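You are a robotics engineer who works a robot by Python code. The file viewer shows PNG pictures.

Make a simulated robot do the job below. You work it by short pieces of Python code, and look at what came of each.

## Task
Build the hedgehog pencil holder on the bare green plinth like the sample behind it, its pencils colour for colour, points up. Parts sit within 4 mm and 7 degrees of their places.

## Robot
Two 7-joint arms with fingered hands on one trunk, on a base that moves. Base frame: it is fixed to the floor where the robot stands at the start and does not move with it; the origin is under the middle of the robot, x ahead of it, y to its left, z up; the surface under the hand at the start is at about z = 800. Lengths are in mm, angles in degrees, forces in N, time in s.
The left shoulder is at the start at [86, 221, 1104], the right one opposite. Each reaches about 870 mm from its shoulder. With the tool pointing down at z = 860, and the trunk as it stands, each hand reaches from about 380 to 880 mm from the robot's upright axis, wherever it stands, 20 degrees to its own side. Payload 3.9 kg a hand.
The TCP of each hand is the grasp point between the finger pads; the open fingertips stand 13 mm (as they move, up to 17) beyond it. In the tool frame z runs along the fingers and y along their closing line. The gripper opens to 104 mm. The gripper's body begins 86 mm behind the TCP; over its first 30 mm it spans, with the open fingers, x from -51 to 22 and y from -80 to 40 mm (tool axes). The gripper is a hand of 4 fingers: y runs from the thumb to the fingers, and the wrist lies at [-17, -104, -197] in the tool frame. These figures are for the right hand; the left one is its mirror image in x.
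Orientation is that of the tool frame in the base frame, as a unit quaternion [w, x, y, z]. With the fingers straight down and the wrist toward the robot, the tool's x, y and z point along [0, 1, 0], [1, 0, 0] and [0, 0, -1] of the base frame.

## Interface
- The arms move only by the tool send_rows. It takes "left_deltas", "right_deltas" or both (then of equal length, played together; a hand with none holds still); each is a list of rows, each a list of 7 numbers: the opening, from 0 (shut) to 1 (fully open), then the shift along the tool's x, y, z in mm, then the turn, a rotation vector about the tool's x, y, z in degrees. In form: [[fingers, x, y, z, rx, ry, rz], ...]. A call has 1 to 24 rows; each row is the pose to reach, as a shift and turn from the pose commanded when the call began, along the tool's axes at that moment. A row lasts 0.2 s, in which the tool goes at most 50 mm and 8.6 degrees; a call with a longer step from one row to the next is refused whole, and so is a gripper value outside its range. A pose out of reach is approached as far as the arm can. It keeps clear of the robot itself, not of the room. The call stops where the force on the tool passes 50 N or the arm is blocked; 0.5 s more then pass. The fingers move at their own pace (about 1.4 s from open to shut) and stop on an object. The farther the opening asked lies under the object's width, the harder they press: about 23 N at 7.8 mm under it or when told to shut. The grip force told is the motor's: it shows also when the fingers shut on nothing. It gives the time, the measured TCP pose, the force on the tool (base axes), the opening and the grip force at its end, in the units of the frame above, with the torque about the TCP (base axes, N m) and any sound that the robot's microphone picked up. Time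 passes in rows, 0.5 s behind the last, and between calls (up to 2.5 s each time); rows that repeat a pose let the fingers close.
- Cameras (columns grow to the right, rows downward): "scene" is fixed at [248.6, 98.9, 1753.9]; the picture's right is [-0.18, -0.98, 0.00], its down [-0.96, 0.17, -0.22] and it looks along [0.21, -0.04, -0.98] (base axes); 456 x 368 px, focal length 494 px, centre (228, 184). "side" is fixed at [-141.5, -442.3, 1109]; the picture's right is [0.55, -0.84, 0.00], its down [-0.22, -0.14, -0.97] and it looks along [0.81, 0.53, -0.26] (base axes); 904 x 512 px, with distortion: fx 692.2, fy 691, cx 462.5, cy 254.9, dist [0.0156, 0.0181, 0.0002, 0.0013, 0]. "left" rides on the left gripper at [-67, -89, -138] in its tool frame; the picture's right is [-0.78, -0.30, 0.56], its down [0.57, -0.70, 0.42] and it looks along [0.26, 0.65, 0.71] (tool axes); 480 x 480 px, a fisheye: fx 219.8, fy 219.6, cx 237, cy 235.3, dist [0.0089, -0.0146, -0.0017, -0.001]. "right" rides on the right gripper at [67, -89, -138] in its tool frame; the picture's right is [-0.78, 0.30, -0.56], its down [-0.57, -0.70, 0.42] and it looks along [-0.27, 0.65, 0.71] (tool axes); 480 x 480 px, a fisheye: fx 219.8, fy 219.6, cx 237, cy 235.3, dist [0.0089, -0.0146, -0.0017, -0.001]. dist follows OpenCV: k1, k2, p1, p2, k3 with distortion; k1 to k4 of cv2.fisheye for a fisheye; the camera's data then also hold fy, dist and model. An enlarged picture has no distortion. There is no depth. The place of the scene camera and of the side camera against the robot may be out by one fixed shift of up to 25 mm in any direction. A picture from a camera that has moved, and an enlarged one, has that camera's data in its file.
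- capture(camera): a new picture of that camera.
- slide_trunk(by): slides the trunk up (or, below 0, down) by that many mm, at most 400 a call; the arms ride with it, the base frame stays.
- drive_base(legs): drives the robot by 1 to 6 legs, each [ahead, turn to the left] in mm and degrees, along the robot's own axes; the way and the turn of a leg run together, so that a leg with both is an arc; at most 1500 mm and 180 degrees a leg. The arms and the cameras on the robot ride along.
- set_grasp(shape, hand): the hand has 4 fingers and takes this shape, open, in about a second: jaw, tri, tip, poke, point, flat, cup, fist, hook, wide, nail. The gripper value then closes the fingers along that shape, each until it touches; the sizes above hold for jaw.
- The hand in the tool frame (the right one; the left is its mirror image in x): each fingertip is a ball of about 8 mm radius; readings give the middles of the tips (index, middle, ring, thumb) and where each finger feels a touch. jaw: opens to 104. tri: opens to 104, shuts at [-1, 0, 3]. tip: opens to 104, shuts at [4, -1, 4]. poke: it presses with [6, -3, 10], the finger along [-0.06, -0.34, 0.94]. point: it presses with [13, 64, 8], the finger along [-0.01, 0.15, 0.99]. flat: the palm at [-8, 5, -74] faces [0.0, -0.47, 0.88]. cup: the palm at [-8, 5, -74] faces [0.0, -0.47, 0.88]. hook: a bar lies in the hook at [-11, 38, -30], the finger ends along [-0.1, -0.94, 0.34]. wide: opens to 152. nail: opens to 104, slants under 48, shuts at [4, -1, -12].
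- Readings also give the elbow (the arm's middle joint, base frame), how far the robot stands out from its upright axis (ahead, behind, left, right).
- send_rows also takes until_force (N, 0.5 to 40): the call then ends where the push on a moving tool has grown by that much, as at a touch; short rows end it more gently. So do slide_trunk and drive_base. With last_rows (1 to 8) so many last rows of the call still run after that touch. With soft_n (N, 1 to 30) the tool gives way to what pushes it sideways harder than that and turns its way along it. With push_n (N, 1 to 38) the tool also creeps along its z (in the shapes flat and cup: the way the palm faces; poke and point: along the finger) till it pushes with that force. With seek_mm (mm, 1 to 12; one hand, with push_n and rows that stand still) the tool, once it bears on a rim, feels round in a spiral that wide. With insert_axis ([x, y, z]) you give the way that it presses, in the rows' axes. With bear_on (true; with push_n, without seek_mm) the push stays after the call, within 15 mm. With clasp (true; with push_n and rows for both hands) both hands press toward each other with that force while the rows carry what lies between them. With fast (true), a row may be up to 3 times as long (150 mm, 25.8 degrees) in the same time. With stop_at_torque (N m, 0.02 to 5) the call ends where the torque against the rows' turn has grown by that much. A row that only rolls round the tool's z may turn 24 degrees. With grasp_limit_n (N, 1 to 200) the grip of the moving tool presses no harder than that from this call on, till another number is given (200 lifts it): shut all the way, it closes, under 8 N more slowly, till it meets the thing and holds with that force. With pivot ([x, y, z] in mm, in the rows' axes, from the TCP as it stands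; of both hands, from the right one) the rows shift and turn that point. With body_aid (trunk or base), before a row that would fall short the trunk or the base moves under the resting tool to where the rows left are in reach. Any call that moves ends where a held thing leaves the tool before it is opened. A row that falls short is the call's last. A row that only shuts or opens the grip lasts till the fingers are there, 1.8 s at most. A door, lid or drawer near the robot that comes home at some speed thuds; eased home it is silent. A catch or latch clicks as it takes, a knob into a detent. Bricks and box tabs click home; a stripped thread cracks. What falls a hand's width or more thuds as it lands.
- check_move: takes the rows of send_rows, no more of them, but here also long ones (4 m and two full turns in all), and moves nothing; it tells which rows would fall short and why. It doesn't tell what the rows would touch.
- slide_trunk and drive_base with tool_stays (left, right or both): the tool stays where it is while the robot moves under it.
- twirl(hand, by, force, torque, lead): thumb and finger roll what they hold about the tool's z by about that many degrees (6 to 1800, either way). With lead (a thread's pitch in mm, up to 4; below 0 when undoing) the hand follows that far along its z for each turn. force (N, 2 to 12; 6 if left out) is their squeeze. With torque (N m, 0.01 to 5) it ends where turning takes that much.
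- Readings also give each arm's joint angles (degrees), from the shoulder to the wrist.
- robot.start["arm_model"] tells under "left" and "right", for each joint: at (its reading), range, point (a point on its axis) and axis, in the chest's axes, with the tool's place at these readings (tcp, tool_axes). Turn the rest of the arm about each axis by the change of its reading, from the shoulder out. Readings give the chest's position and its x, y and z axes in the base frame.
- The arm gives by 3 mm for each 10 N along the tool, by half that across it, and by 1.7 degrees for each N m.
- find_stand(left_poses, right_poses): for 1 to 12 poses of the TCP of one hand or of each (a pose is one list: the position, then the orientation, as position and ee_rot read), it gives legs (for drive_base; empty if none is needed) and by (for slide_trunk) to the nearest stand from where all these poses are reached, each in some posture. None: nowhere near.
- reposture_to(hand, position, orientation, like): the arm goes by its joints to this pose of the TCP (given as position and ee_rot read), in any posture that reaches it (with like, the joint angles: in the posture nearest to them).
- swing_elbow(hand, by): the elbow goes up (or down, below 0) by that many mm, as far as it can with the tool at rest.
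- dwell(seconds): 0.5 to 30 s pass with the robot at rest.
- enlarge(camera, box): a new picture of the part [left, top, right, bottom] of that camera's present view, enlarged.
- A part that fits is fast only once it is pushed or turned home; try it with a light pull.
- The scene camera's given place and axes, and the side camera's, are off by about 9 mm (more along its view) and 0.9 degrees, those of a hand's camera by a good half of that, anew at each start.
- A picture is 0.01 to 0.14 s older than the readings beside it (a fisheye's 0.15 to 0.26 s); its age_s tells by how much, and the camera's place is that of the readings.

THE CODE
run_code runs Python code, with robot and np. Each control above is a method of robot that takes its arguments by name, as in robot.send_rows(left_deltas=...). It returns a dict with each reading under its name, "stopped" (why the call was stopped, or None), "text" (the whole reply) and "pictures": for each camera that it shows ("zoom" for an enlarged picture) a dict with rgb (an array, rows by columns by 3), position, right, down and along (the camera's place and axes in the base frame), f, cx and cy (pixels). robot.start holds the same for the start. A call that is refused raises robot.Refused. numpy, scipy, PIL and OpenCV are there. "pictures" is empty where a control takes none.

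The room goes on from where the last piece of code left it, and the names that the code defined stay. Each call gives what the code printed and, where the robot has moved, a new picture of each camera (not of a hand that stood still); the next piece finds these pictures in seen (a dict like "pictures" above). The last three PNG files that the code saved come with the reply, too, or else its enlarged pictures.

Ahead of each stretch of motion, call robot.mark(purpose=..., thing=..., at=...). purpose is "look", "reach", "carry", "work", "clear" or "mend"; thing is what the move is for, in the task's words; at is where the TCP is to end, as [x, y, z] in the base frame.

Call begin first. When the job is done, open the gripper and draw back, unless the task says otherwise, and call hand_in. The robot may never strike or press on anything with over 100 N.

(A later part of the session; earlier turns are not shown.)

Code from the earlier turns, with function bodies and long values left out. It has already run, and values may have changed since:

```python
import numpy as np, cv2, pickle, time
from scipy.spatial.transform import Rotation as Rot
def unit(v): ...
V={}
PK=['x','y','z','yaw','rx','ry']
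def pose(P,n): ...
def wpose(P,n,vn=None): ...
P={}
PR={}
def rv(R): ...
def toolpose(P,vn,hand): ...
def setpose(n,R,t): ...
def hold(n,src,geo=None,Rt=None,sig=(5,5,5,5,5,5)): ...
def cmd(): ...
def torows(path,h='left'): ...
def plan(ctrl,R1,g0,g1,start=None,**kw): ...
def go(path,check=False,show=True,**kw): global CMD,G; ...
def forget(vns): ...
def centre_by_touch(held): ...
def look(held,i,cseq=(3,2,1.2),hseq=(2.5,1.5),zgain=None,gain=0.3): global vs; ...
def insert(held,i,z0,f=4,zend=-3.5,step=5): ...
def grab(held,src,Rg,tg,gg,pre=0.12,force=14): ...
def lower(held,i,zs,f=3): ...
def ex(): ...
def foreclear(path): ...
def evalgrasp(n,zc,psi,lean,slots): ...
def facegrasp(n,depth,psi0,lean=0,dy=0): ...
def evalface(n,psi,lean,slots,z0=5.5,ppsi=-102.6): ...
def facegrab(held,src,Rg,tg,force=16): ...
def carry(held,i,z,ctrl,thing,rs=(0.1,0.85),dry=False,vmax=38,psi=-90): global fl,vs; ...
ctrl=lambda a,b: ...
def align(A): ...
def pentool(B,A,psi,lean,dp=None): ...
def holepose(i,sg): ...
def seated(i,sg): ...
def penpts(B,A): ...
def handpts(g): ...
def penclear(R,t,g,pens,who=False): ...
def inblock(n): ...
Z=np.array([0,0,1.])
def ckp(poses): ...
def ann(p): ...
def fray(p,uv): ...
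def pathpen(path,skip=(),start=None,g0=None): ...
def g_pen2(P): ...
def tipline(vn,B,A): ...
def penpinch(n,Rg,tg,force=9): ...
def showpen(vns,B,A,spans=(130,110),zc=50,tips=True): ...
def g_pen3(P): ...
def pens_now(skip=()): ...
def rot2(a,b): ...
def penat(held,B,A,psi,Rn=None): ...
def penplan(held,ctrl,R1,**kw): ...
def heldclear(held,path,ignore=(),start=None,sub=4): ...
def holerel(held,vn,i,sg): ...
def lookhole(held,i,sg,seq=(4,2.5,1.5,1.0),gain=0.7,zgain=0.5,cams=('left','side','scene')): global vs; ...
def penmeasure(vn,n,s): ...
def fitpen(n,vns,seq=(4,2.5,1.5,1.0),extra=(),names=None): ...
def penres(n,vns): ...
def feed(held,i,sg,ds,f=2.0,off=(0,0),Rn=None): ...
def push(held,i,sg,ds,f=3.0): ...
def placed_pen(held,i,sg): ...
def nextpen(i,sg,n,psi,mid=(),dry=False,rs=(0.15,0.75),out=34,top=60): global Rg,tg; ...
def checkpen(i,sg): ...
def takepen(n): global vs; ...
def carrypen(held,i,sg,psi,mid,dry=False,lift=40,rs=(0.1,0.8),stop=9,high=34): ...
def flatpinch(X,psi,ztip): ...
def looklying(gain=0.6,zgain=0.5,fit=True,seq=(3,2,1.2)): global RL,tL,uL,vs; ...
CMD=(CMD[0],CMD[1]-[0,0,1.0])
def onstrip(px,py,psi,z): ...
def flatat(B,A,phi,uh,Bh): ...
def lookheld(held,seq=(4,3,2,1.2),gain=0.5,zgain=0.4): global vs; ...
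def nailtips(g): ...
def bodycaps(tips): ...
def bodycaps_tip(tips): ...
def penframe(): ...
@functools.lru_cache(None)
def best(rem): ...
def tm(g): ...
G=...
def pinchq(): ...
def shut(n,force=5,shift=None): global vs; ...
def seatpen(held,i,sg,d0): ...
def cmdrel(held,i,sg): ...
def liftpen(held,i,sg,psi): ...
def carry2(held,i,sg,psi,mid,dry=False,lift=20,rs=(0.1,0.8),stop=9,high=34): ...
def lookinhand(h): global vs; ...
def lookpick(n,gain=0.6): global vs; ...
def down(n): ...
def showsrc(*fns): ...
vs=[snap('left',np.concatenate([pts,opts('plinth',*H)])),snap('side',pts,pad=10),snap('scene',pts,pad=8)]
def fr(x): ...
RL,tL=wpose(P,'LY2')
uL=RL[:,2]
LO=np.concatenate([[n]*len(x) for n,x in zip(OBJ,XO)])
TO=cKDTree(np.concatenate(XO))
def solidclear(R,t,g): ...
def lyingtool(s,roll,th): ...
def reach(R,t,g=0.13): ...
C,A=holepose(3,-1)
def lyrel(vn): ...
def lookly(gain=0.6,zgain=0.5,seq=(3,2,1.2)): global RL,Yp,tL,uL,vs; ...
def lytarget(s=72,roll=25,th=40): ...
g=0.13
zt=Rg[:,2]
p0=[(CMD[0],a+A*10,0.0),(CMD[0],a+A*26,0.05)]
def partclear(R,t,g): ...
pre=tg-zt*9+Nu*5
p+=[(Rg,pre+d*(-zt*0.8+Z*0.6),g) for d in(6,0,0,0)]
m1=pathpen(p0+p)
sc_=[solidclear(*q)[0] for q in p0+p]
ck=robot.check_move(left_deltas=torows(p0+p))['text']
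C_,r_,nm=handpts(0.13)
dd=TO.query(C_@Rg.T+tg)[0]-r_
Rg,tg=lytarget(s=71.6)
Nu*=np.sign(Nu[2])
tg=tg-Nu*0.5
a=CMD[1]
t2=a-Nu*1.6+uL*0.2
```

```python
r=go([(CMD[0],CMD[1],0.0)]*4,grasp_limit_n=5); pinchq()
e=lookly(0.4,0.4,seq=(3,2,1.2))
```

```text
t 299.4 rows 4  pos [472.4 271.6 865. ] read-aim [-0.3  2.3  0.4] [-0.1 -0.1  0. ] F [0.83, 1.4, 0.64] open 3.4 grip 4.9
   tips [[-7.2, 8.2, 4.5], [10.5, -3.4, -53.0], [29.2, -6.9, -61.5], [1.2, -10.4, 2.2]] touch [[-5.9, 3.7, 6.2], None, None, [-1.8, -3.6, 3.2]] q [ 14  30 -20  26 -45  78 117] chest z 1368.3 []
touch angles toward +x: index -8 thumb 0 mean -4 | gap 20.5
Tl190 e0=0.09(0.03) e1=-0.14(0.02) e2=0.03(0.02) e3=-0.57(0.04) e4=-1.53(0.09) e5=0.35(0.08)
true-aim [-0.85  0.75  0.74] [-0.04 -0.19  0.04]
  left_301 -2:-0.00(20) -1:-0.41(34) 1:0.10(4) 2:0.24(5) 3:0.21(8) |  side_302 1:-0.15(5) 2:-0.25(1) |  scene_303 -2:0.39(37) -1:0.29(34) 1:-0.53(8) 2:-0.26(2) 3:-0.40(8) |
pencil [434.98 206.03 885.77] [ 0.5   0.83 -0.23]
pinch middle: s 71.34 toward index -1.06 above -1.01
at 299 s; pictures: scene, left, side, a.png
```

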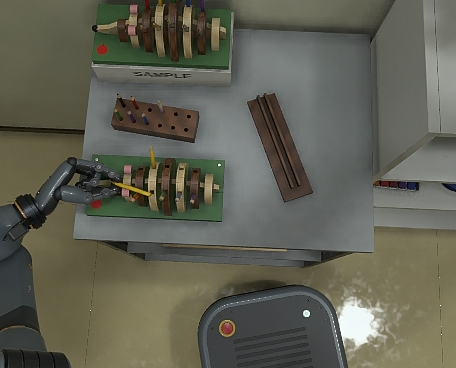

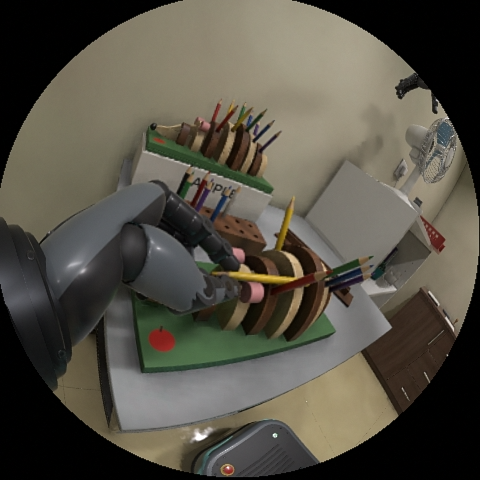

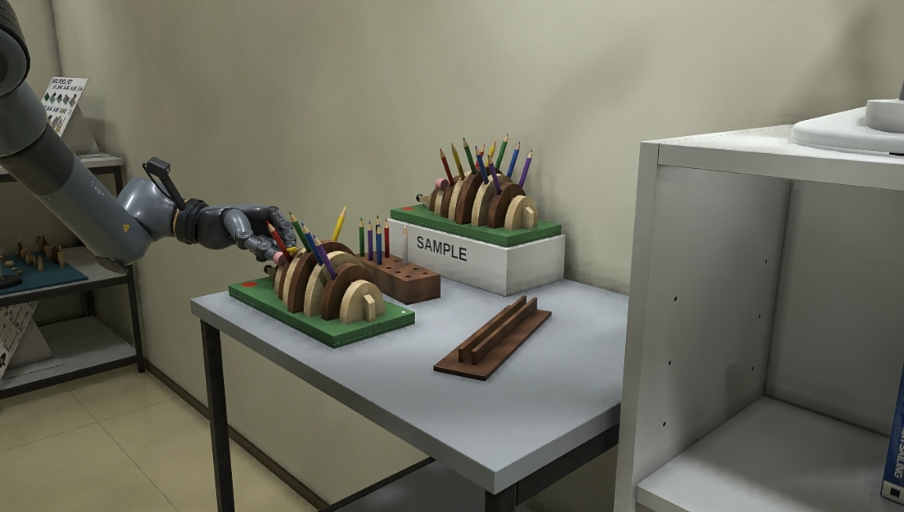

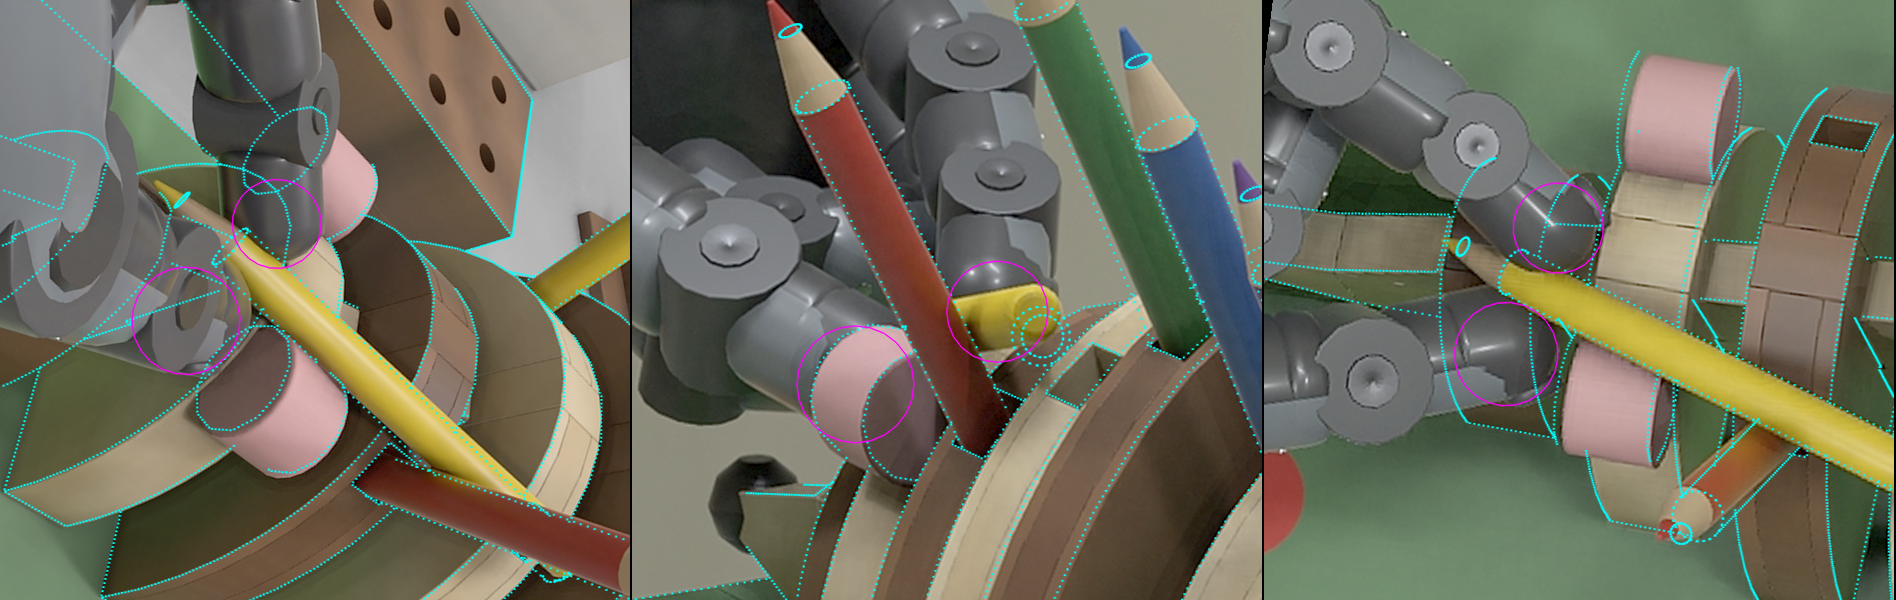

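```python
for k,s in zip(PK,(3,3,3,0,4,4)): PR['LY2.'+k]=(P['LY2.'+k],s)
setpose('LY2',align(tL+uL*71-(tL+[0,0.3,3.3])),tL+[0,0.3,3.3])
fitpen('LY2',vs,(3,2,1.2,0.8)); penres('LY2',vs); RL,tL=wpose(P,'LY2'); uL=RL[:,2]; print(tL,uL); lyrel(vs[0])
R0,t0=toolpose(P,vs[0],'left'); held='hLY2'; hold(held,'LY2',geo=g_pen3,sig=(3,3,3,0,4,4)); setpose(held,align(R0.T@uL),R0.T@(tL-t0)); Rh,th=pose(P,held); print(th,Rh[:,2],[round(P[held+'.'+k],1) for k in PK])
for k,s in zip(PK,(1.5,1.5,3,0,6,6)): PR['Q2n.'+k]=(P['Q2n.'+k],s)
fitpen('Q2n',vs,(6,4,2,1.2)); holerel('Q2n',None,2,-1); penres('Q2n',vs)
i,sg=3,-1; C,A=holepose(i,sg)
def penat2(B,psi): return penat(held,B,A,0,Rn=pentool(B,A,psi,40)[0])
pens=pens_now()
for psi in(-30,-25,-20,-15,-10):
    R,t=penat2(C-A*29,psi); print(psi,np.degrees(np.linalg.norm(rv(CMD[0].T@R))).round(),penclear(R,t,0.04,pens,True),penclear(R,t,0.13,pens,True),reach(R,t))
```

```text
left_301 -2:0.16(22) -1:-0.06(35) 1:0.43(1) 2:-0.08(5) 3:-0.02(7) |  side_302 1:-0.08(8) 2:-0.55(1) |  scene_303 -2:0.09(38) -1:-0.01(34) 1:0.22(8) 2:-0.19(3) 3:0.16(8) |
[434.81 207.14 888.71] [ 0.5   0.82 -0.28]
pinch middle: s 71.32 toward index -0.63 above -0.73
[-49.35 -19.68  55.26] [ 0.62  0.27 -0.73] [-49.4, -19.7, 55.3, 41.2, -15.8, 139.6]
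end: along spine 1.05 outward -0.71 height -27.05 | lean spine -2.6 outward 2.7
  left_301 -2:0.18(25) -1:-0.13(26) 2:-0.10(7) 3:0.01(7) |  side_302 -2:-0.02(22) -1:-0.11(24) 2:0.01(8) 3:0.11(7) |  scene_303 -2:0.21(26) -1:-0.05(23) 2:0.01(8) 3:0.09(8) |
-30 113.0 (np.float64(2.44457945852227), np.str_('index')) (np.float64(5.60109339819326), np.str_('index')) ok
-25 113.0 (np.float64(4.337737586713562), np.str_('index')) (np.float64(7.557556567155533), np.str_('index')) ok
-20 113.0 (np.float64(6.202745627964713), np.str_('index')) (np.float64(7.5259753868489065), np.str_('middle')) ok
-15 113.0 (np.float64(7.133788592860623), np.str_('middle')) (np.float64(7.133788592860623), np.str_('middle')) ok
-10 113.0 (np.float64(6.586130490632805), np.str_('middle')) (np.float64(6.586130490632805), np.str_('middle')) ok
at 299 s; pictures: scene, side
```

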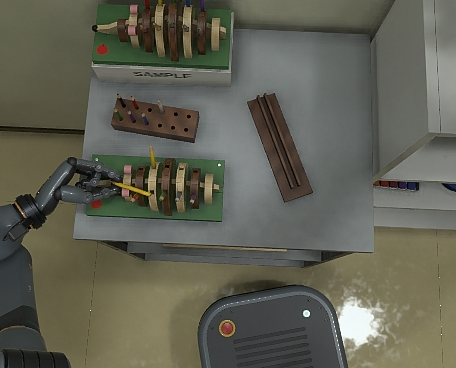

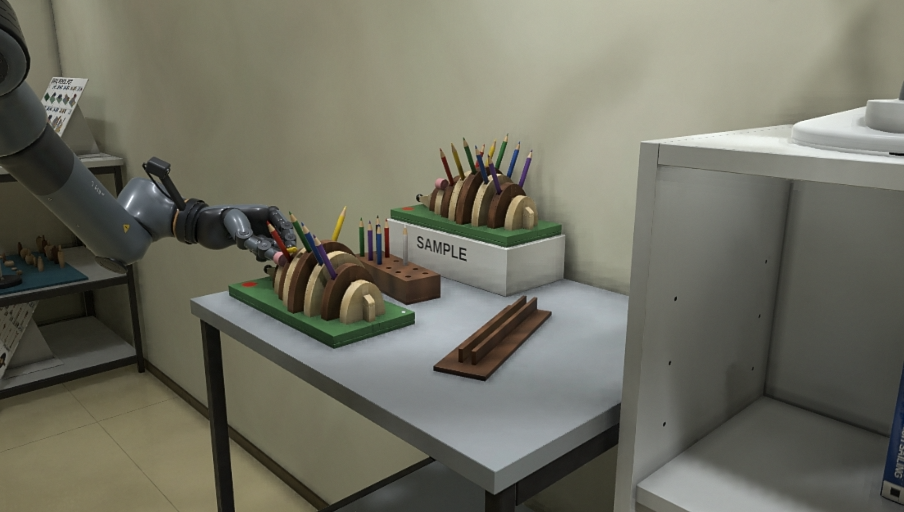

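```python
psi=-18; R1,t1=penat2(C+A*10,psi); a=CMD[1]; B0=a+CMD[0]@th
p0=[(CMD[0],a+np.array(d),G) for d in([0.6,1.4,2.5],[1.5,3,9],[2.5,4.5,18])]
Bs=p0[-1][1]+CMD[0]@th; w=rv(R1@CMD[0].T); N=15
ss=np.interp(np.arange(1,N+1),[0,1,N-1,N],[0,0.045,0.965,1]); Be=C+A*17
def bez(s): 
    q=[Bs,Bs+[8,2,16],Be+A*12+[10,0,8],Be]; return (1-s)**3*q[0]+3*(1-s)**2*s*q[1]+3*(1-s)*s*s*q[2]+s**3*q[3]
p=[]
for s in ss:
    R=Rot.from_rotvec(w*s).as_matrix()@CMD[0]; p.append((R,bez(s)-R@th,G))
p+=[penat2(C+A*d,psi)+(G,) for d in(13,10,10,10)]
print('step',np.degrees(np.linalg.norm(w))*np.diff(np.r_[0,ss]).max(), max(np.linalg.norm(x[1]-y[1]) for x,y in zip(p[1:],p[:-1])))
heldclear(held,p,start=p0[-1][:2]); pathpen(p0+p); print([solidclear(*q)[0] for q in p0+p]); ck=robot.check_move(left_deltas=torows(p0+p))['text']; print(len(p0+p),ck[:300])
print([np.round(t+R@th).astype(int).tolist() for R,t,g in p0+p])
```

```text
step 7.9836257811687945 12.816567211125312
pencil to: H3 9.2 (row 16), Q2n 9.5 (row 0)
hand to pencils (18.1, 'indextip', 21)
[0.9, 4.2, 8.6, 15.1, 25.2, 35.0, 44.3, 52.9, 60.8, 68.1, 74.6, 80.4, 84.3, 84.0, 82.6, 78.6, 73.9, 71.4, 67.5, 64.6, 64.6, 64.6]
22 every row is in reach
left fingertips at the last pose, as now bent (base frame): [[416.0, 213.0, 957.0], [372.0, 195.0, 994.0], [358.0, 206.0, 1005.0], [399.0, 219.0, 951.0]]
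[[436, 208, 891], [437, 210, 897], [438, 211, 906], [439, 211, 908], [440, 212, 911], [441, 212, 913], [441, 212, 914], [442, 211, 915], [442, 211, 915], [441, 210, 914], [441, 210, 913], [440, 209, 912], [439, 209, 910], [438, 208, 907], [437, 208, 905], [436, 207, 901], [435, 207, 898], [435, 207, 896], [436, 207, 892], [437, 206, 889], [437, 206, 889], [437, 206, 889]]
at 299 s; pictures: scene, side
```

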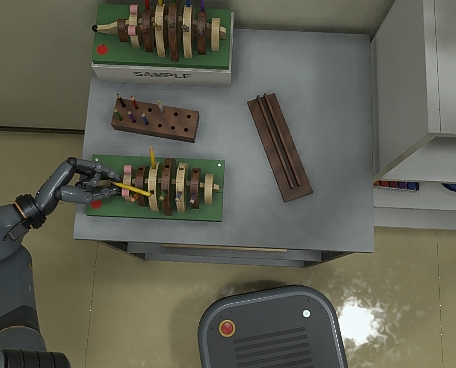

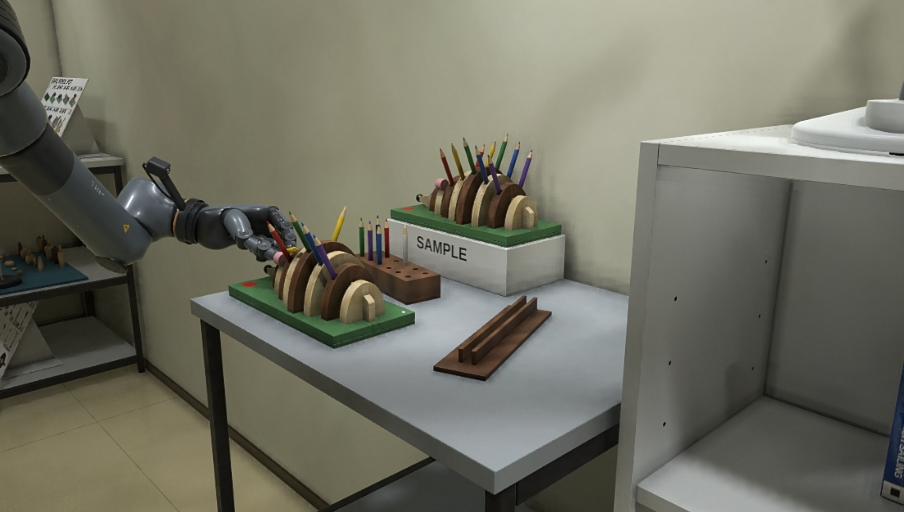

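```python
p=p[:-4]+[penat2(C+A*d,psi)+(G,) for d in(14,12,12,12)]
robot.mark(purpose='mend',thing='yellow pencil',at=[float(x) for x in penat2(C-A*29,psi)[1]])
r=go(p0+p); pinchq()
if not r['stopped']:
    for k,s in zip(PK,(4,4,4,0,4,4)): PR[held+'.'+k]=(P[held+'.'+k],s)
    e=lookhole(held,i,sg,(6,4,2.5,1.5,1.0)); penres(held,vs); cmdrel(held,i,sg)
```

```text
t 304.3 rows 22  pos [404.6 216.5 959.8] read-aim [-0.3  1.6 -0.6] [ 0.3  0.2 -0.1] F [0.39, 0.06, 0.05] open 1.6 grip 5.2
   tips [[-7.2, 8.2, 4.5], [10.9, -1.6, -57.0], [30.3, -6.3, -61.7], [-0.9, -8.7, 1.9]] touch [[-6.2, 2.7, 4.4], None, None, [-2.8, -3.1, 3.1]] q [ -7  42 -62 106 -71 -86  87] chest z 1368.8 []
touch angles toward +x: index -10 thumb 2 mean -4 | gap 18.2
hLY2 x=-47.42(0.33) y=-20.36(0.58) z=57.28(1.50) yaw=41.21(0.00) rx=-12.89(0.47) ry=141.38(2.27)
Tl192 e0=-0.01(0.03) e1=0.19(0.09) e2=-0.02(0.03) e3=1.55(0.19) e4=1.00(0.08) e5=-0.55(0.10)
true-aim [ 1.25  2.64 -1.18] [ 0.25  0.39 -0.1 ]
end: along spine -5.54 outward 1.51 height 10.25 | lean spine 3.0 outward -1.4
  left_304 -2:-0.09(32) -1:-0.01(38) 1:0.05(7) 2:-0.04(2) 3:-0.06(7) |  side_305 -2:0.20(2) -1:0.43(7) 1:-0.01(8) |
cmd end: spine -4.64 outward 1.27 height 10.87 | lean 2.9 -1.3
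read end: spine -4.29 outward 2.23 height 11.29 | lean 3.0 -1.3
at 304 s; pictures: scene, left, side, a.png
```

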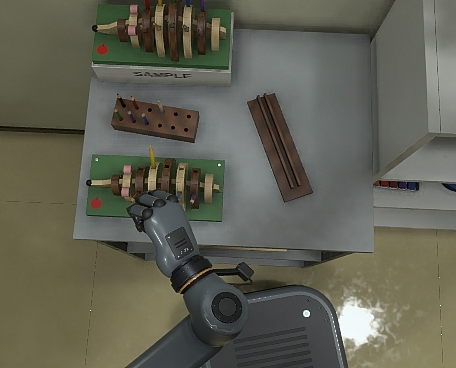

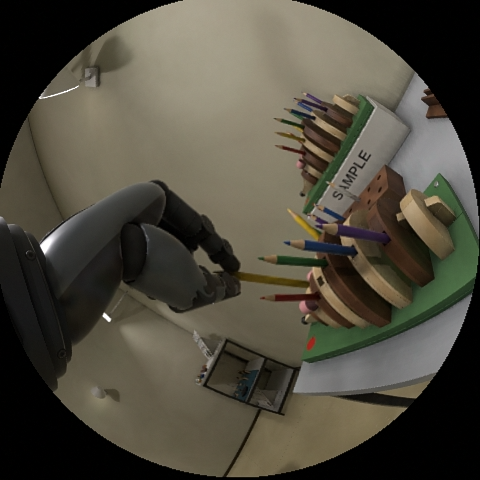

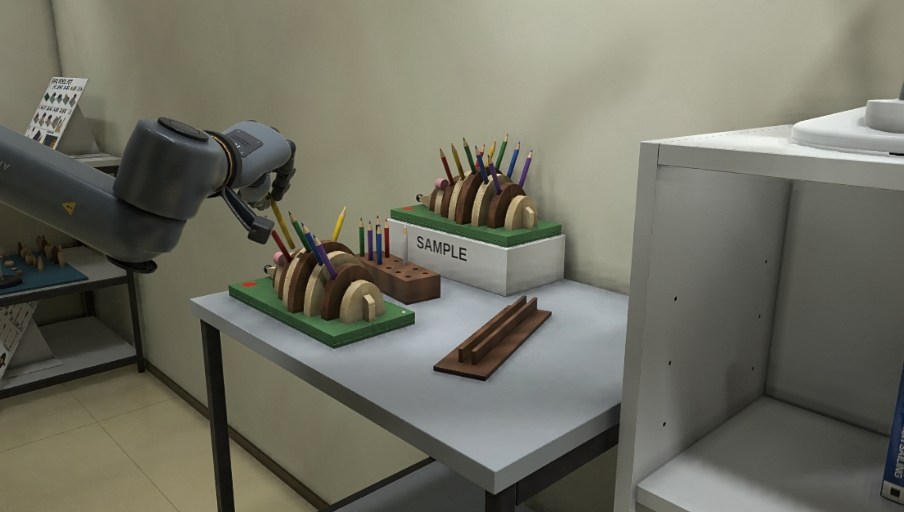

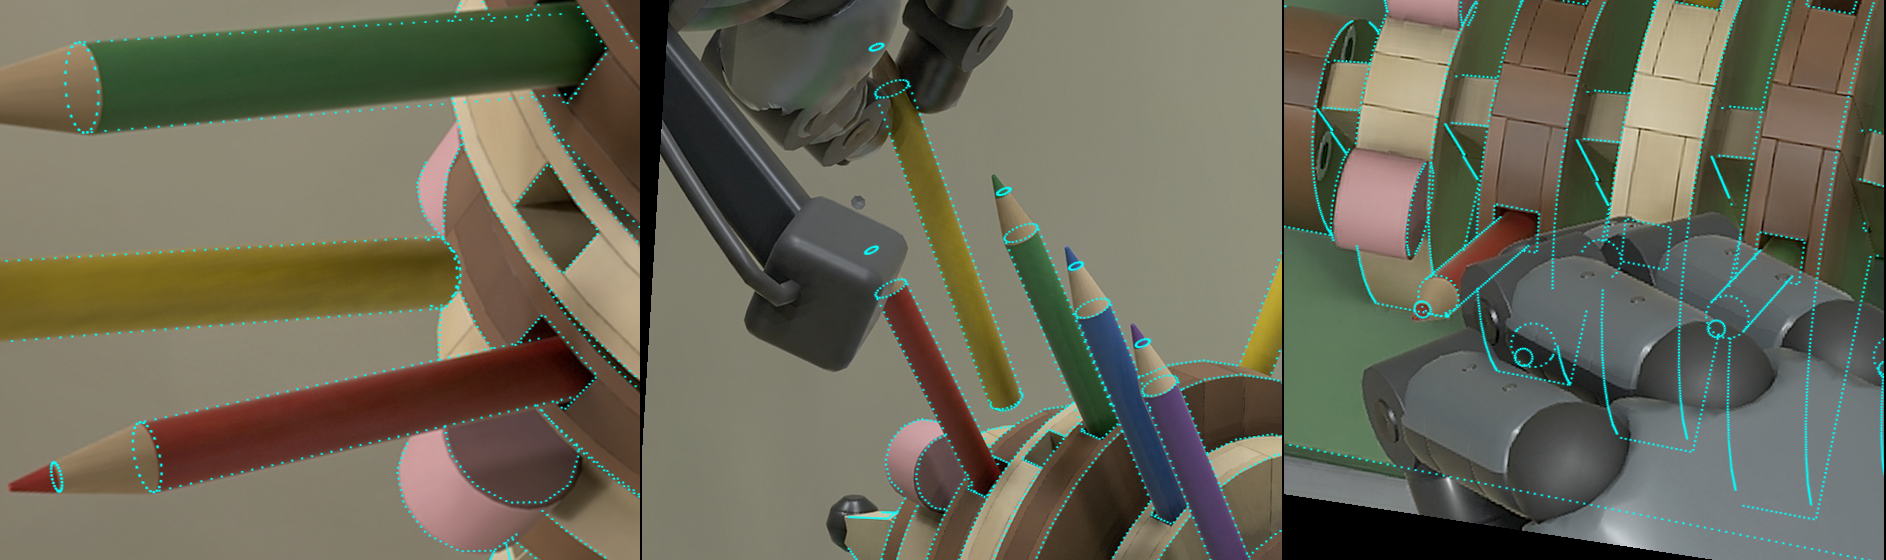

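```python
Rh,th=pose(P,held); pens=pens_now(); sideC=V[vs[1]].C
for psi in(-18,-30,-40,-50):
    R,t=penat2(C+A*5,psi); cam=t+R@[-67,-89,-138]; u1=unit(C-cam); u2=unit(C-sideC); f1=unit(u1-A*(u1@A)); f2=unit(u2-A*(u2@A))
    print(psi,'angle between views about the axis %.0f'%np.degrees(np.arccos(f1@f2)),'cam',np.round(cam),[round(float(penclear(*penat2(C+A*d,psi),0.04,pens)),1) for d in(5,-5,-12,-20,-29)],solidclear(*penat2(C-A*12,psi),0.04),reach(R,t))
showsrc('mkmask')
```

```text
-18 angle between views about the axis 6 cam [288.  85. 959.] [17.8, 13.3, 11.0, 9.3, 7.7] (44.9, 'indextip', 'H4') ok
-30 angle between views about the axis 18 cam [266. 110. 947.] [15.7, 9.9, 7.2, 5.4, 3.4] (44.3, 'indextip', 'H4') ok
-40 angle between views about the axis 28 cam [251. 135. 938.] [13.9, 7.1, 3.9, 1.7, -0.3] (43.8, 'indextip', 'H4') ok
-50 angle between views about the axis 38 cam [242. 162. 931.] [12.2, 4.5, 0.6, -2.1, -4.0] (43.4, 'indextip', 'H4') ok
## 7 def mkmask(vn):
    v=V[vn]; st_=v.state; caps=handcaps(st_)
    if v.cam!='left':
        for k,(a,b,r) in links('left',st_['left_joint angles'],st_['chest position'][2]).items(): caps.append((a,b,r+4))
    Cs=np.concatenate([a+(b-a)*np.linspace(0,1,14)[:,None] for a,b,r in caps]); rr=np.repeat([c[2] for c in caps],14)
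    def mask(X,n):
        D=X-v.C; L=np.linalg.norm(D,axis=1); D=D/L[:,None]; W=Cs-v.C; al=D@W.T; d2=(W*W).sum(1)[None]-al**2
        return ~((d2<rr[None]**2)&(al>0)&(al<L[:,None]+2)).any(1)
    v.mask=mask; return caps
at 304 s; pictures: scene, side
```

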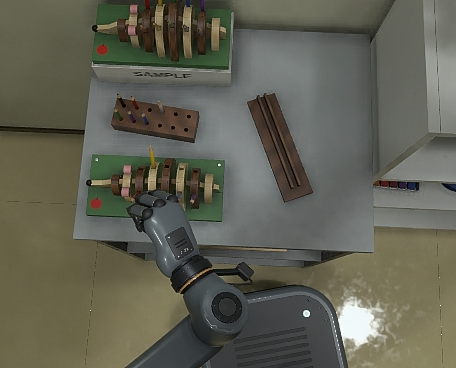

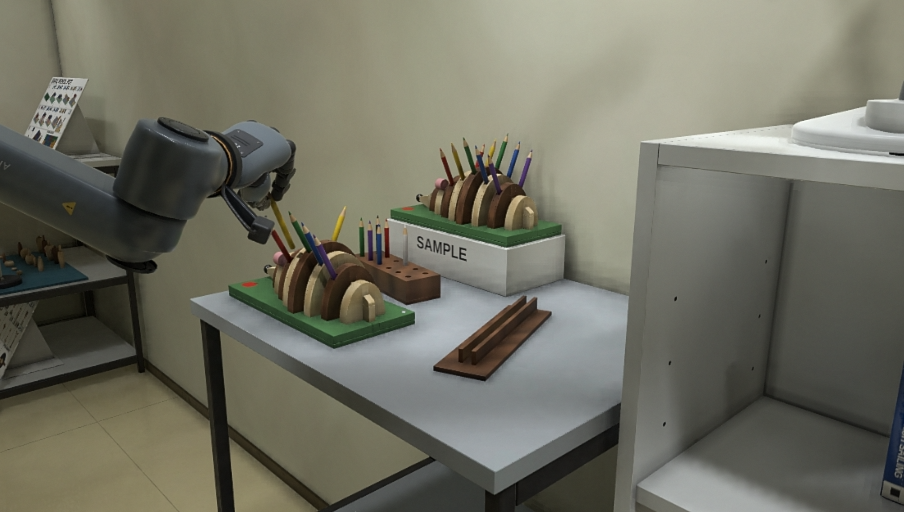

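```python
vkeep=vs[:2]; forget(vs[2:]); vs=[]
Bn=CMD[1]+CMD[0]@th; R1,t1=penat2(C+A*6,-45); w=rv(R1@CMD[0].T); p=[]
for s,f_ in zip((0.2,0.47,0.75,0.95,1,1,1),(0.3,0.6,0.8,0.95,1,1,1)):
    R=Rot.from_rotvec(w*s).as_matrix()@CMD[0]; p.append((R,Bn+(C+A*6-Bn)*f_+A*2*np.sin(np.pi*f_)-R@th,G))
pathpen(p); r=go(p)
e=lookhole(held,i,sg,(6,4,2.5,1.5,1.0),gain=0.6); penres(held,vs); cmdrel(held,i,sg)
```

```text
hand to pencils (13.4, 'indextip', 6)
t 305.8 rows 7  pos [407.4 215.6 955.7] read-aim [-1.  -0.  -0.1] [-0.2 -0.   0.1] F [-0.2, 0.06, 0.14] open 1.9 grip 5.0
   tips [[-7.2, 8.2, 4.5], [10.9, -1.6, -57.0], [30.3, -6.3, -61.7], [-0.9, -8.7, 1.9]] touch [[-5.8, 3.9, 4.1], None, None, [-2.5, -2.7, 3.6]] q [ -2  60 -69 106 -83 -70  98] chest z 1368.7 []
hLY2 x=-45.93(0.28) y=-22.57(0.26) z=56.94(0.45) yaw=41.21(0.00) rx=-10.20(0.49) ry=140.33(0.64)
Tl193 e0=0.13(0.03) e1=0.19(0.11) e2=-0.19(0.04) e3=2.29(0.21) e4=1.40(0.08) e5=-0.25(0.09)
true-aim [ 1.3   1.35 -0.31] [-0.08  0.18 -0.07]
end: along spine -2.92 outward 1.55 height 5.92 | lean spine 1.3 outward -2.2
  left_307 -2:-0.01(31) -1:-0.00(33) 1:-0.07(7) 2:-0.21(2) 3:-0.22(7) |  side_308 -2:-0.08(33) -1:0.13(32) 1:0.37(7) 3:-0.02(7) |  scene_309 0:-0.64(1) |
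cmd end: spine -2.35 outward 1.76 height 6.21 | lean 1.3 -2.2
read end: spine -1.05 outward 2.92 height 6.93 | lean 1.3 -2.0
at 306 s; pictures: scene, left, side, a.png
```

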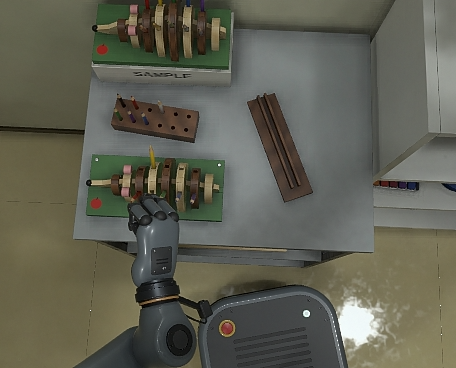

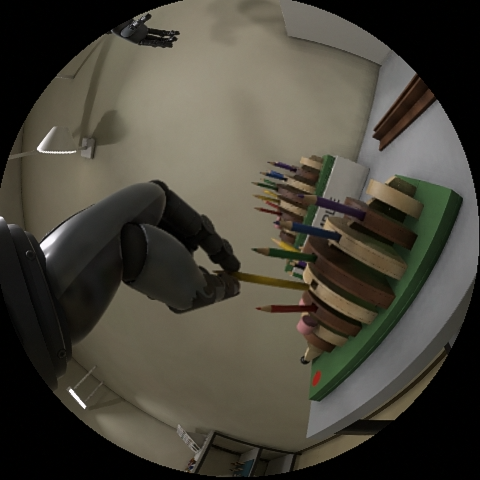

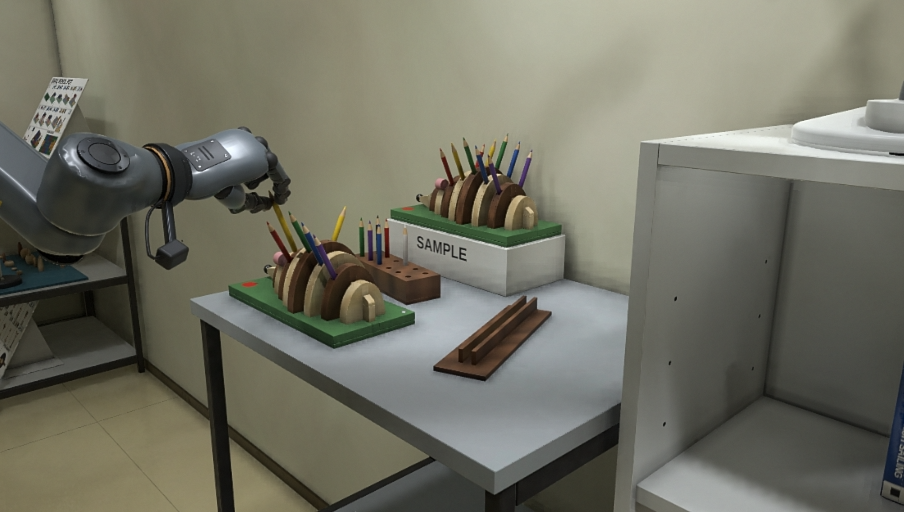

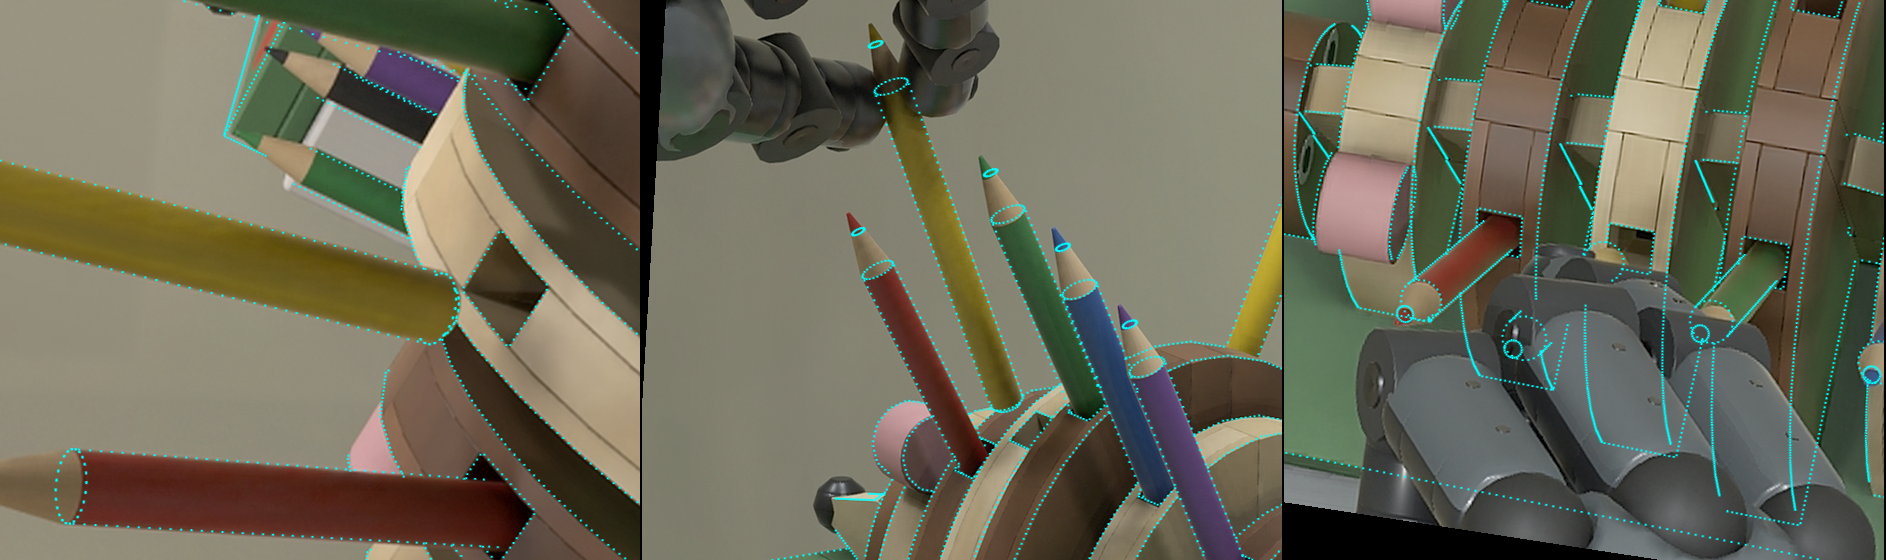

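```python
forget(vkeep)
r=feed(held,i,sg,[5,3.5,3.0,3.0,3.0],f=1.5)
e=lookhole(held,i,sg,(2.5,1.5,1.0),gain=0.5); penres(held,vs); cmdrel(held,i,sg)
```

```text
t 307.0 rows 5  pos [406.6 216.3 953.2] read-aim [-2.7  0.5  1. ] [-0.3 -0.3  0.3] F [0.23, -0.19, -0.3] open 1.9 grip 4.7
   tips [[-7.2, 8.2, 4.5], [10.9, -1.6, -57.0], [30.3, -6.3, -61.7], [-0.9, -8.7, 1.9]] touch [[-5.3, 4.7, 3.6], None, None, [-2.8, -3.0, 3.4]] q [ -2  59 -69 104 -85 -71 102] chest z 1368.7 []
hLY2 x=-46.20(0.24) y=-23.04(0.24) z=56.19(0.36) yaw=41.21(0.00) rx=-10.07(0.47) ry=140.62(0.59)
Tl195 e0=0.13(0.03) e1=0.24(0.11) e2=-0.21(0.04) e3=3.41(0.20) e4=-0.07(0.07) e5=-0.75(0.09)
true-aim [0.67 0.39 0.27] [-0.16 -0.06  0.07]
end: along spine 0.07 outward -0.04 height 3.23 | lean spine 0.1 outward 0.3
  left_310 -2:-0.03(32) -1:0.03(33) 1:0.06(7) 2:-0.16(3) 3:-0.29(7) |  side_311 -2:-0.10(34) -1:0.15(32) 1:0.32(7) 3:-0.09(7) |  scene_312 -1:-0.09(7) 0:0.19(4) |
cmd end: spine 0.26 outward 0.35 height 3.22 | lean 0.2 0.2
read end: spine 0.71 outward 2.34 height 5.29 | lean 0.2 0.5
at 307 s; pictures: scene, left, side, a.png
```

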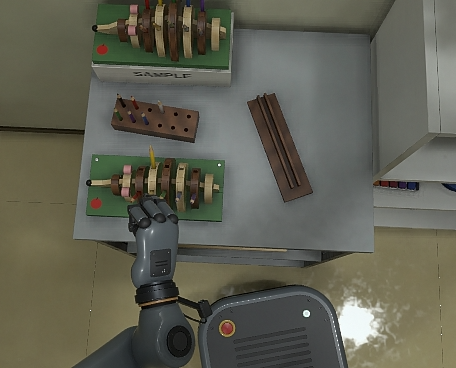

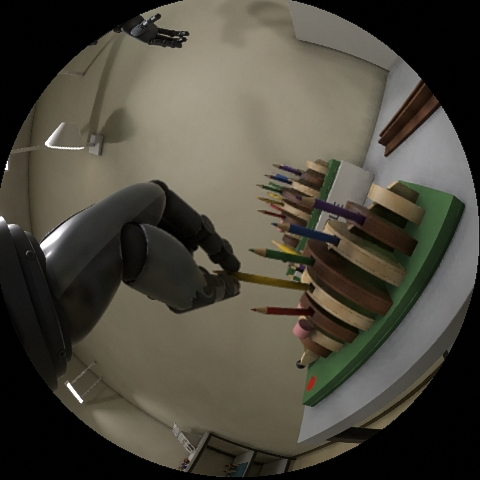

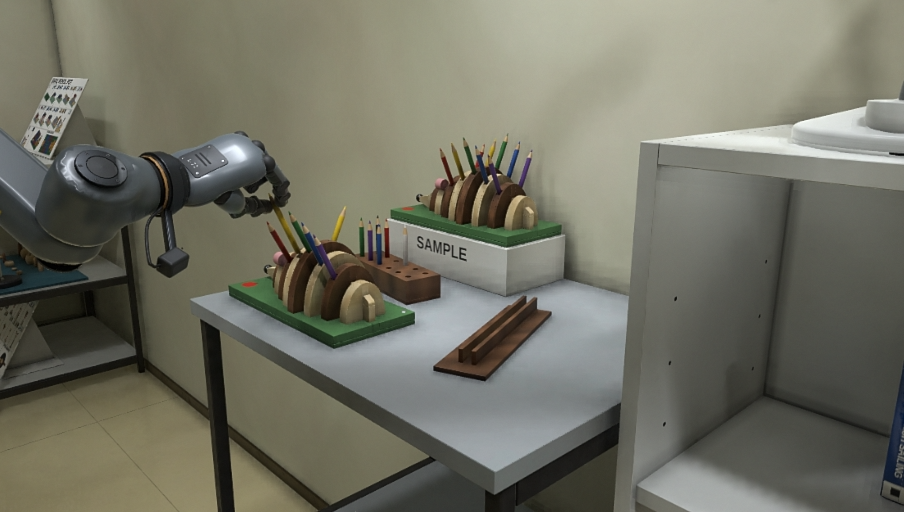

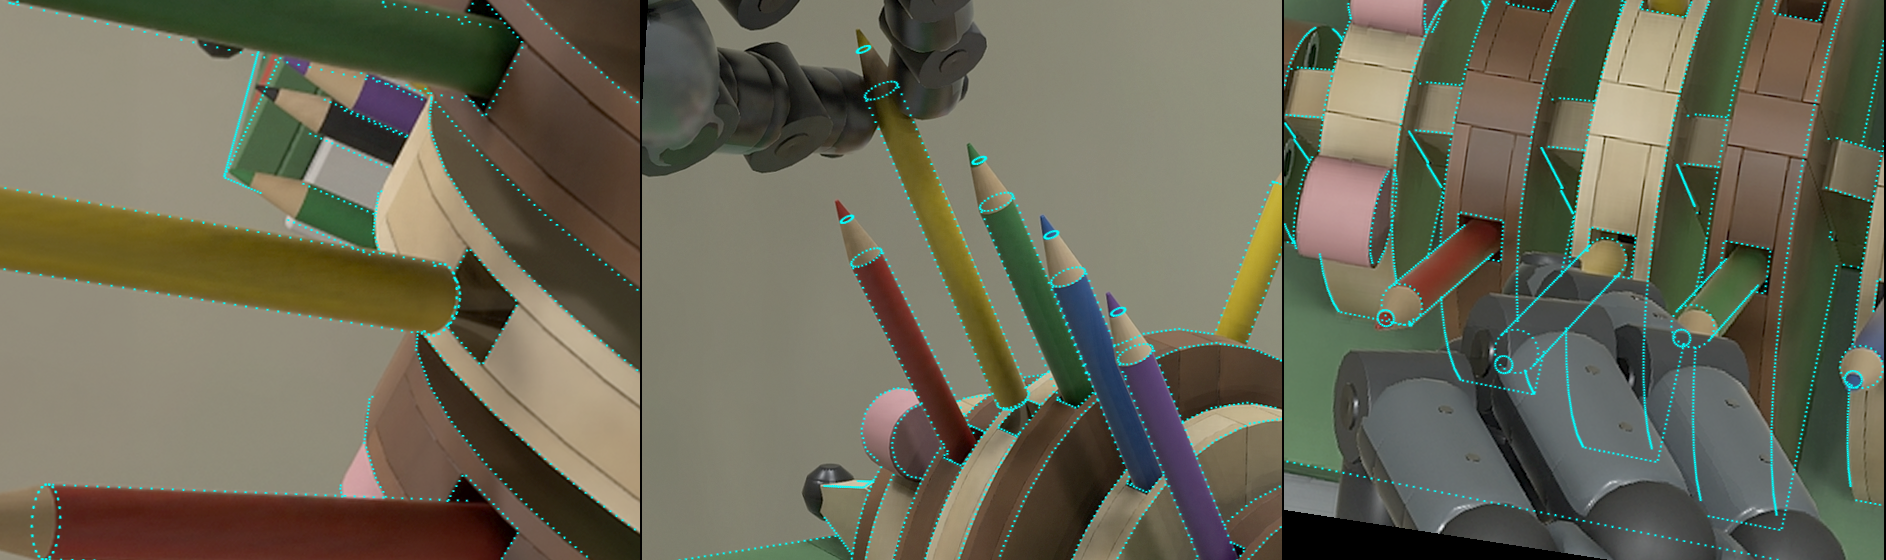

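```python
def shiftpen(held,i,sg,ds,off=(0,0),f=1.3):
    """translate only: end to the given heights, with a sideways shift from the present command"""
    C,A=holepose(i,sg); ex_=wpose(P,'SP')[0][:,0]; ex_=unit(ex_-A*(ex_@A)); ey=np.cross(A,ex_)*sg; th=pose(P,held)[1]; h=(CMD[1]+CMD[0]@th-C)@A; t0=CMD[1]+ex_*off[0]+ey*off[1]
    return go([(CMD[0],t0+A*(d-h),G) for d in ds],until_force=f)
def lookin(held,i,sg,gain=0.0,cams=('left','side','scene')):
    for k,s in zip(PK,(2,2,2,0,2,2)): PR[held+'.'+k]=(P[held+'.'+k],s)
    old=pose(P,held); e=lookhole(held,i,sg,(5,3.5,2.5,1.5,1.0),gain=gain,zgain=gain,cams=cams); penres(held,vs); new=pose(P,held)
    print('slid up in pinch %.2f, end moved sideways %.2f'%((new[1]-old[1])@old[0][:,2],np.linalg.norm(np.cross(new[1]-old[1],old[0][:,2])))); return e
r=shiftpen(held,i,sg,[1.5,0,-0.8,-0.8,-0.8],off=(0,-0.4))
e=lookin(held,i,sg)
```

```text
t 308.2 rows 5  pos [410.4 215.  950.6] read-aim [-1.2 -0.6  1.8] [-0.2 -0.3  0.2] F [0.33, -0.05, -0.44] open 1.9 grip 5.3
   tips [[-7.2, 8.2, 4.5], [10.9, -1.6, -57.0], [30.3, -6.3, -61.7], [-0.9, -8.7, 1.9]] touch [[-4.7, 4.1, 4.1], None, None, [-2.4, -3.2, 2.5]] q [ -2  58 -69 103 -85 -71 102] chest z 1368.7 []
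hLY2 x=-46.39(0.28) y=-23.51(0.23) z=56.18(0.36) yaw=41.21(0.00) rx=-9.82(0.48) ry=140.05(0.59)
Tl196 e0=0.19(0.03) e1=0.25(0.11) e2=-0.21(0.04) e3=2.37(0.19) e4=1.29(0.07) e5=-0.93(0.08)
true-aim [1.12 0.69 0.86] [-0.02 -0.03  0.04]
end: along spine -0.63 outward -0.80 height -0.64 | lean spine 0.0 outward -0.3
  left_313 -2:-0.02(32) -1:0.02(33) 1:0.15(6) 2:-0.02(2) 3:-0.09(7) |  side_314 -2:-0.10(33) -1:0.14(32) 1:-0.08(3) 2:-0.10(1) 3:-0.05(7) |  scene_315 -1:-0.19(2) 0:0.19(4) |
slid up in pinch -0.25, end moved sideways 0.44
at 308 s; pictures: scene, side, a.png
```

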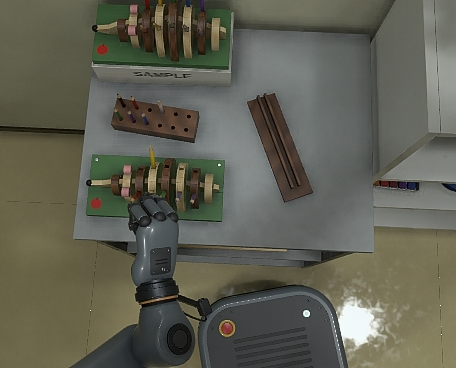

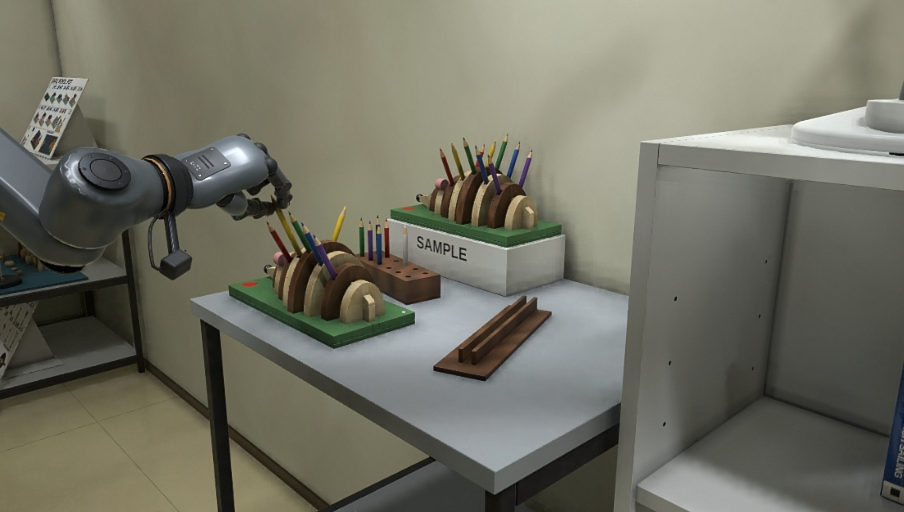

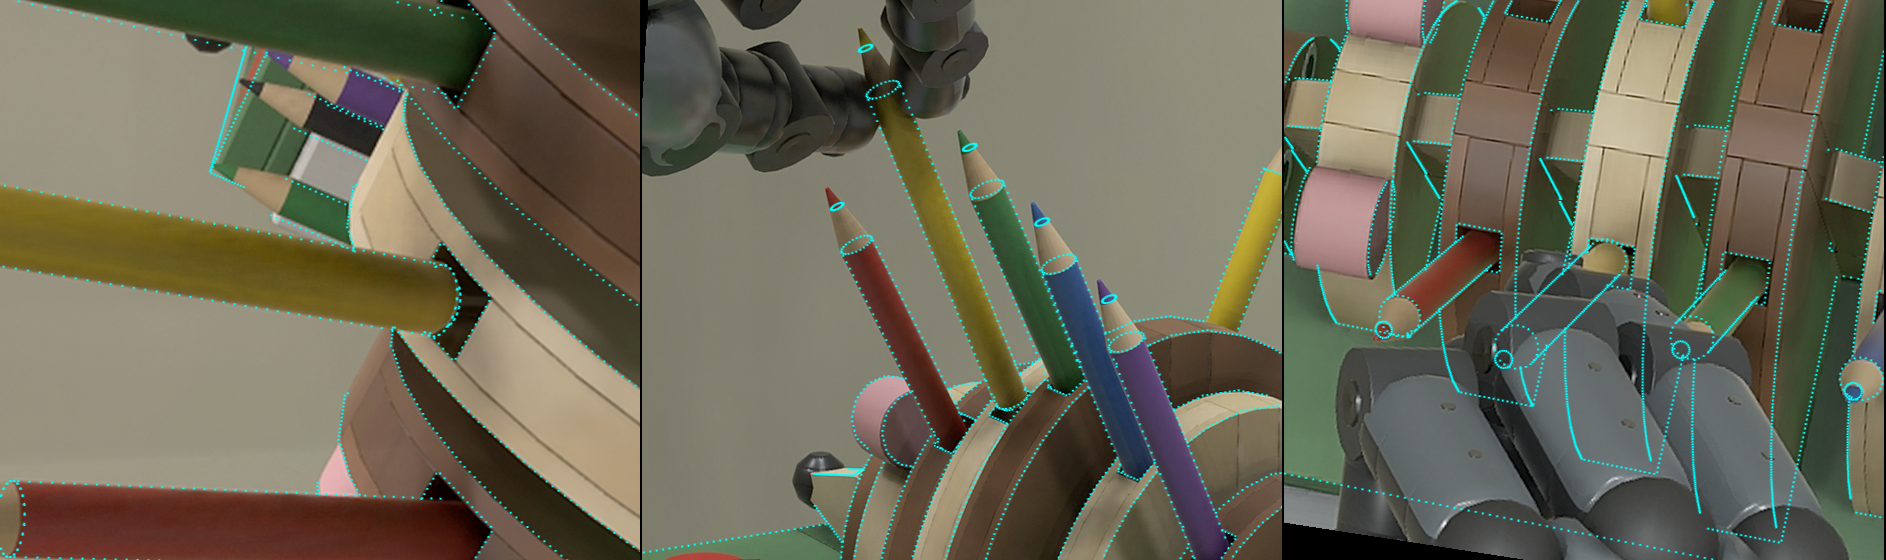

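```python
r=shiftpen(held,i,sg,[-1.8,-3.6,-5.5,-5.5,-5.5],off=(0.5,0.2))
e=lookin(held,i,sg,gain=0.6); cmdrel(held,i,sg)
```

```text
t 309.4 rows 5  pos [411.6 212.9 945.3] read-aim [-1.5 -1.8  0.6] [-0.2 -0.3  0.2] F [0.34, -0.03, -0.1] open 1.9 grip 5.0
   tips [[-7.2, 8.2, 4.5], [10.9, -1.6, -57.0], [30.3, -6.3, -61.7], [-0.9, -8.7, 1.9]] touch [[-5.4, 3.9, 3.9], None, None, [-3.2, -2.8, 2.6]] q [ -1  57 -69 102 -85 -71 102] chest z 1368.7 []
hLY2 x=-46.16(0.57) y=-23.89(0.42) z=56.56(0.47) yaw=41.21(0.00) rx=-9.47(0.58) ry=139.63(0.97)
Tl197 e0=0.19(0.03) e1=0.22(0.11) e2=-0.21(0.04) e3=2.61(0.18) e4=1.29(0.07) e5=-0.89(0.08)
true-aim [ 1.07 -0.56 -0.25] [-0.02 -0.05  0.04]
end: along spine 0.60 outward -0.20 height -6.50 | lean spine -0.0 outward -0.8
  left_316 -2:0.00(30) -1:0.02(30) 2:0.13(1) 3:0.06(7) |  side_317 -2:-0.10(31) -1:0.10(29) 3:-0.03(7) |  scene_318 -1:-0.08(1) |
slid up in pinch -0.28, end moved sideways 0.52
cmd end: spine 0.48 outward 0.22 height -6.22 | lean -0.0 -0.8
read end: spine 2.48 outward 1.15 height -4.75 | lean -0.1 -0.5
at 309 s; pictures: scene, left, side, a.png
```

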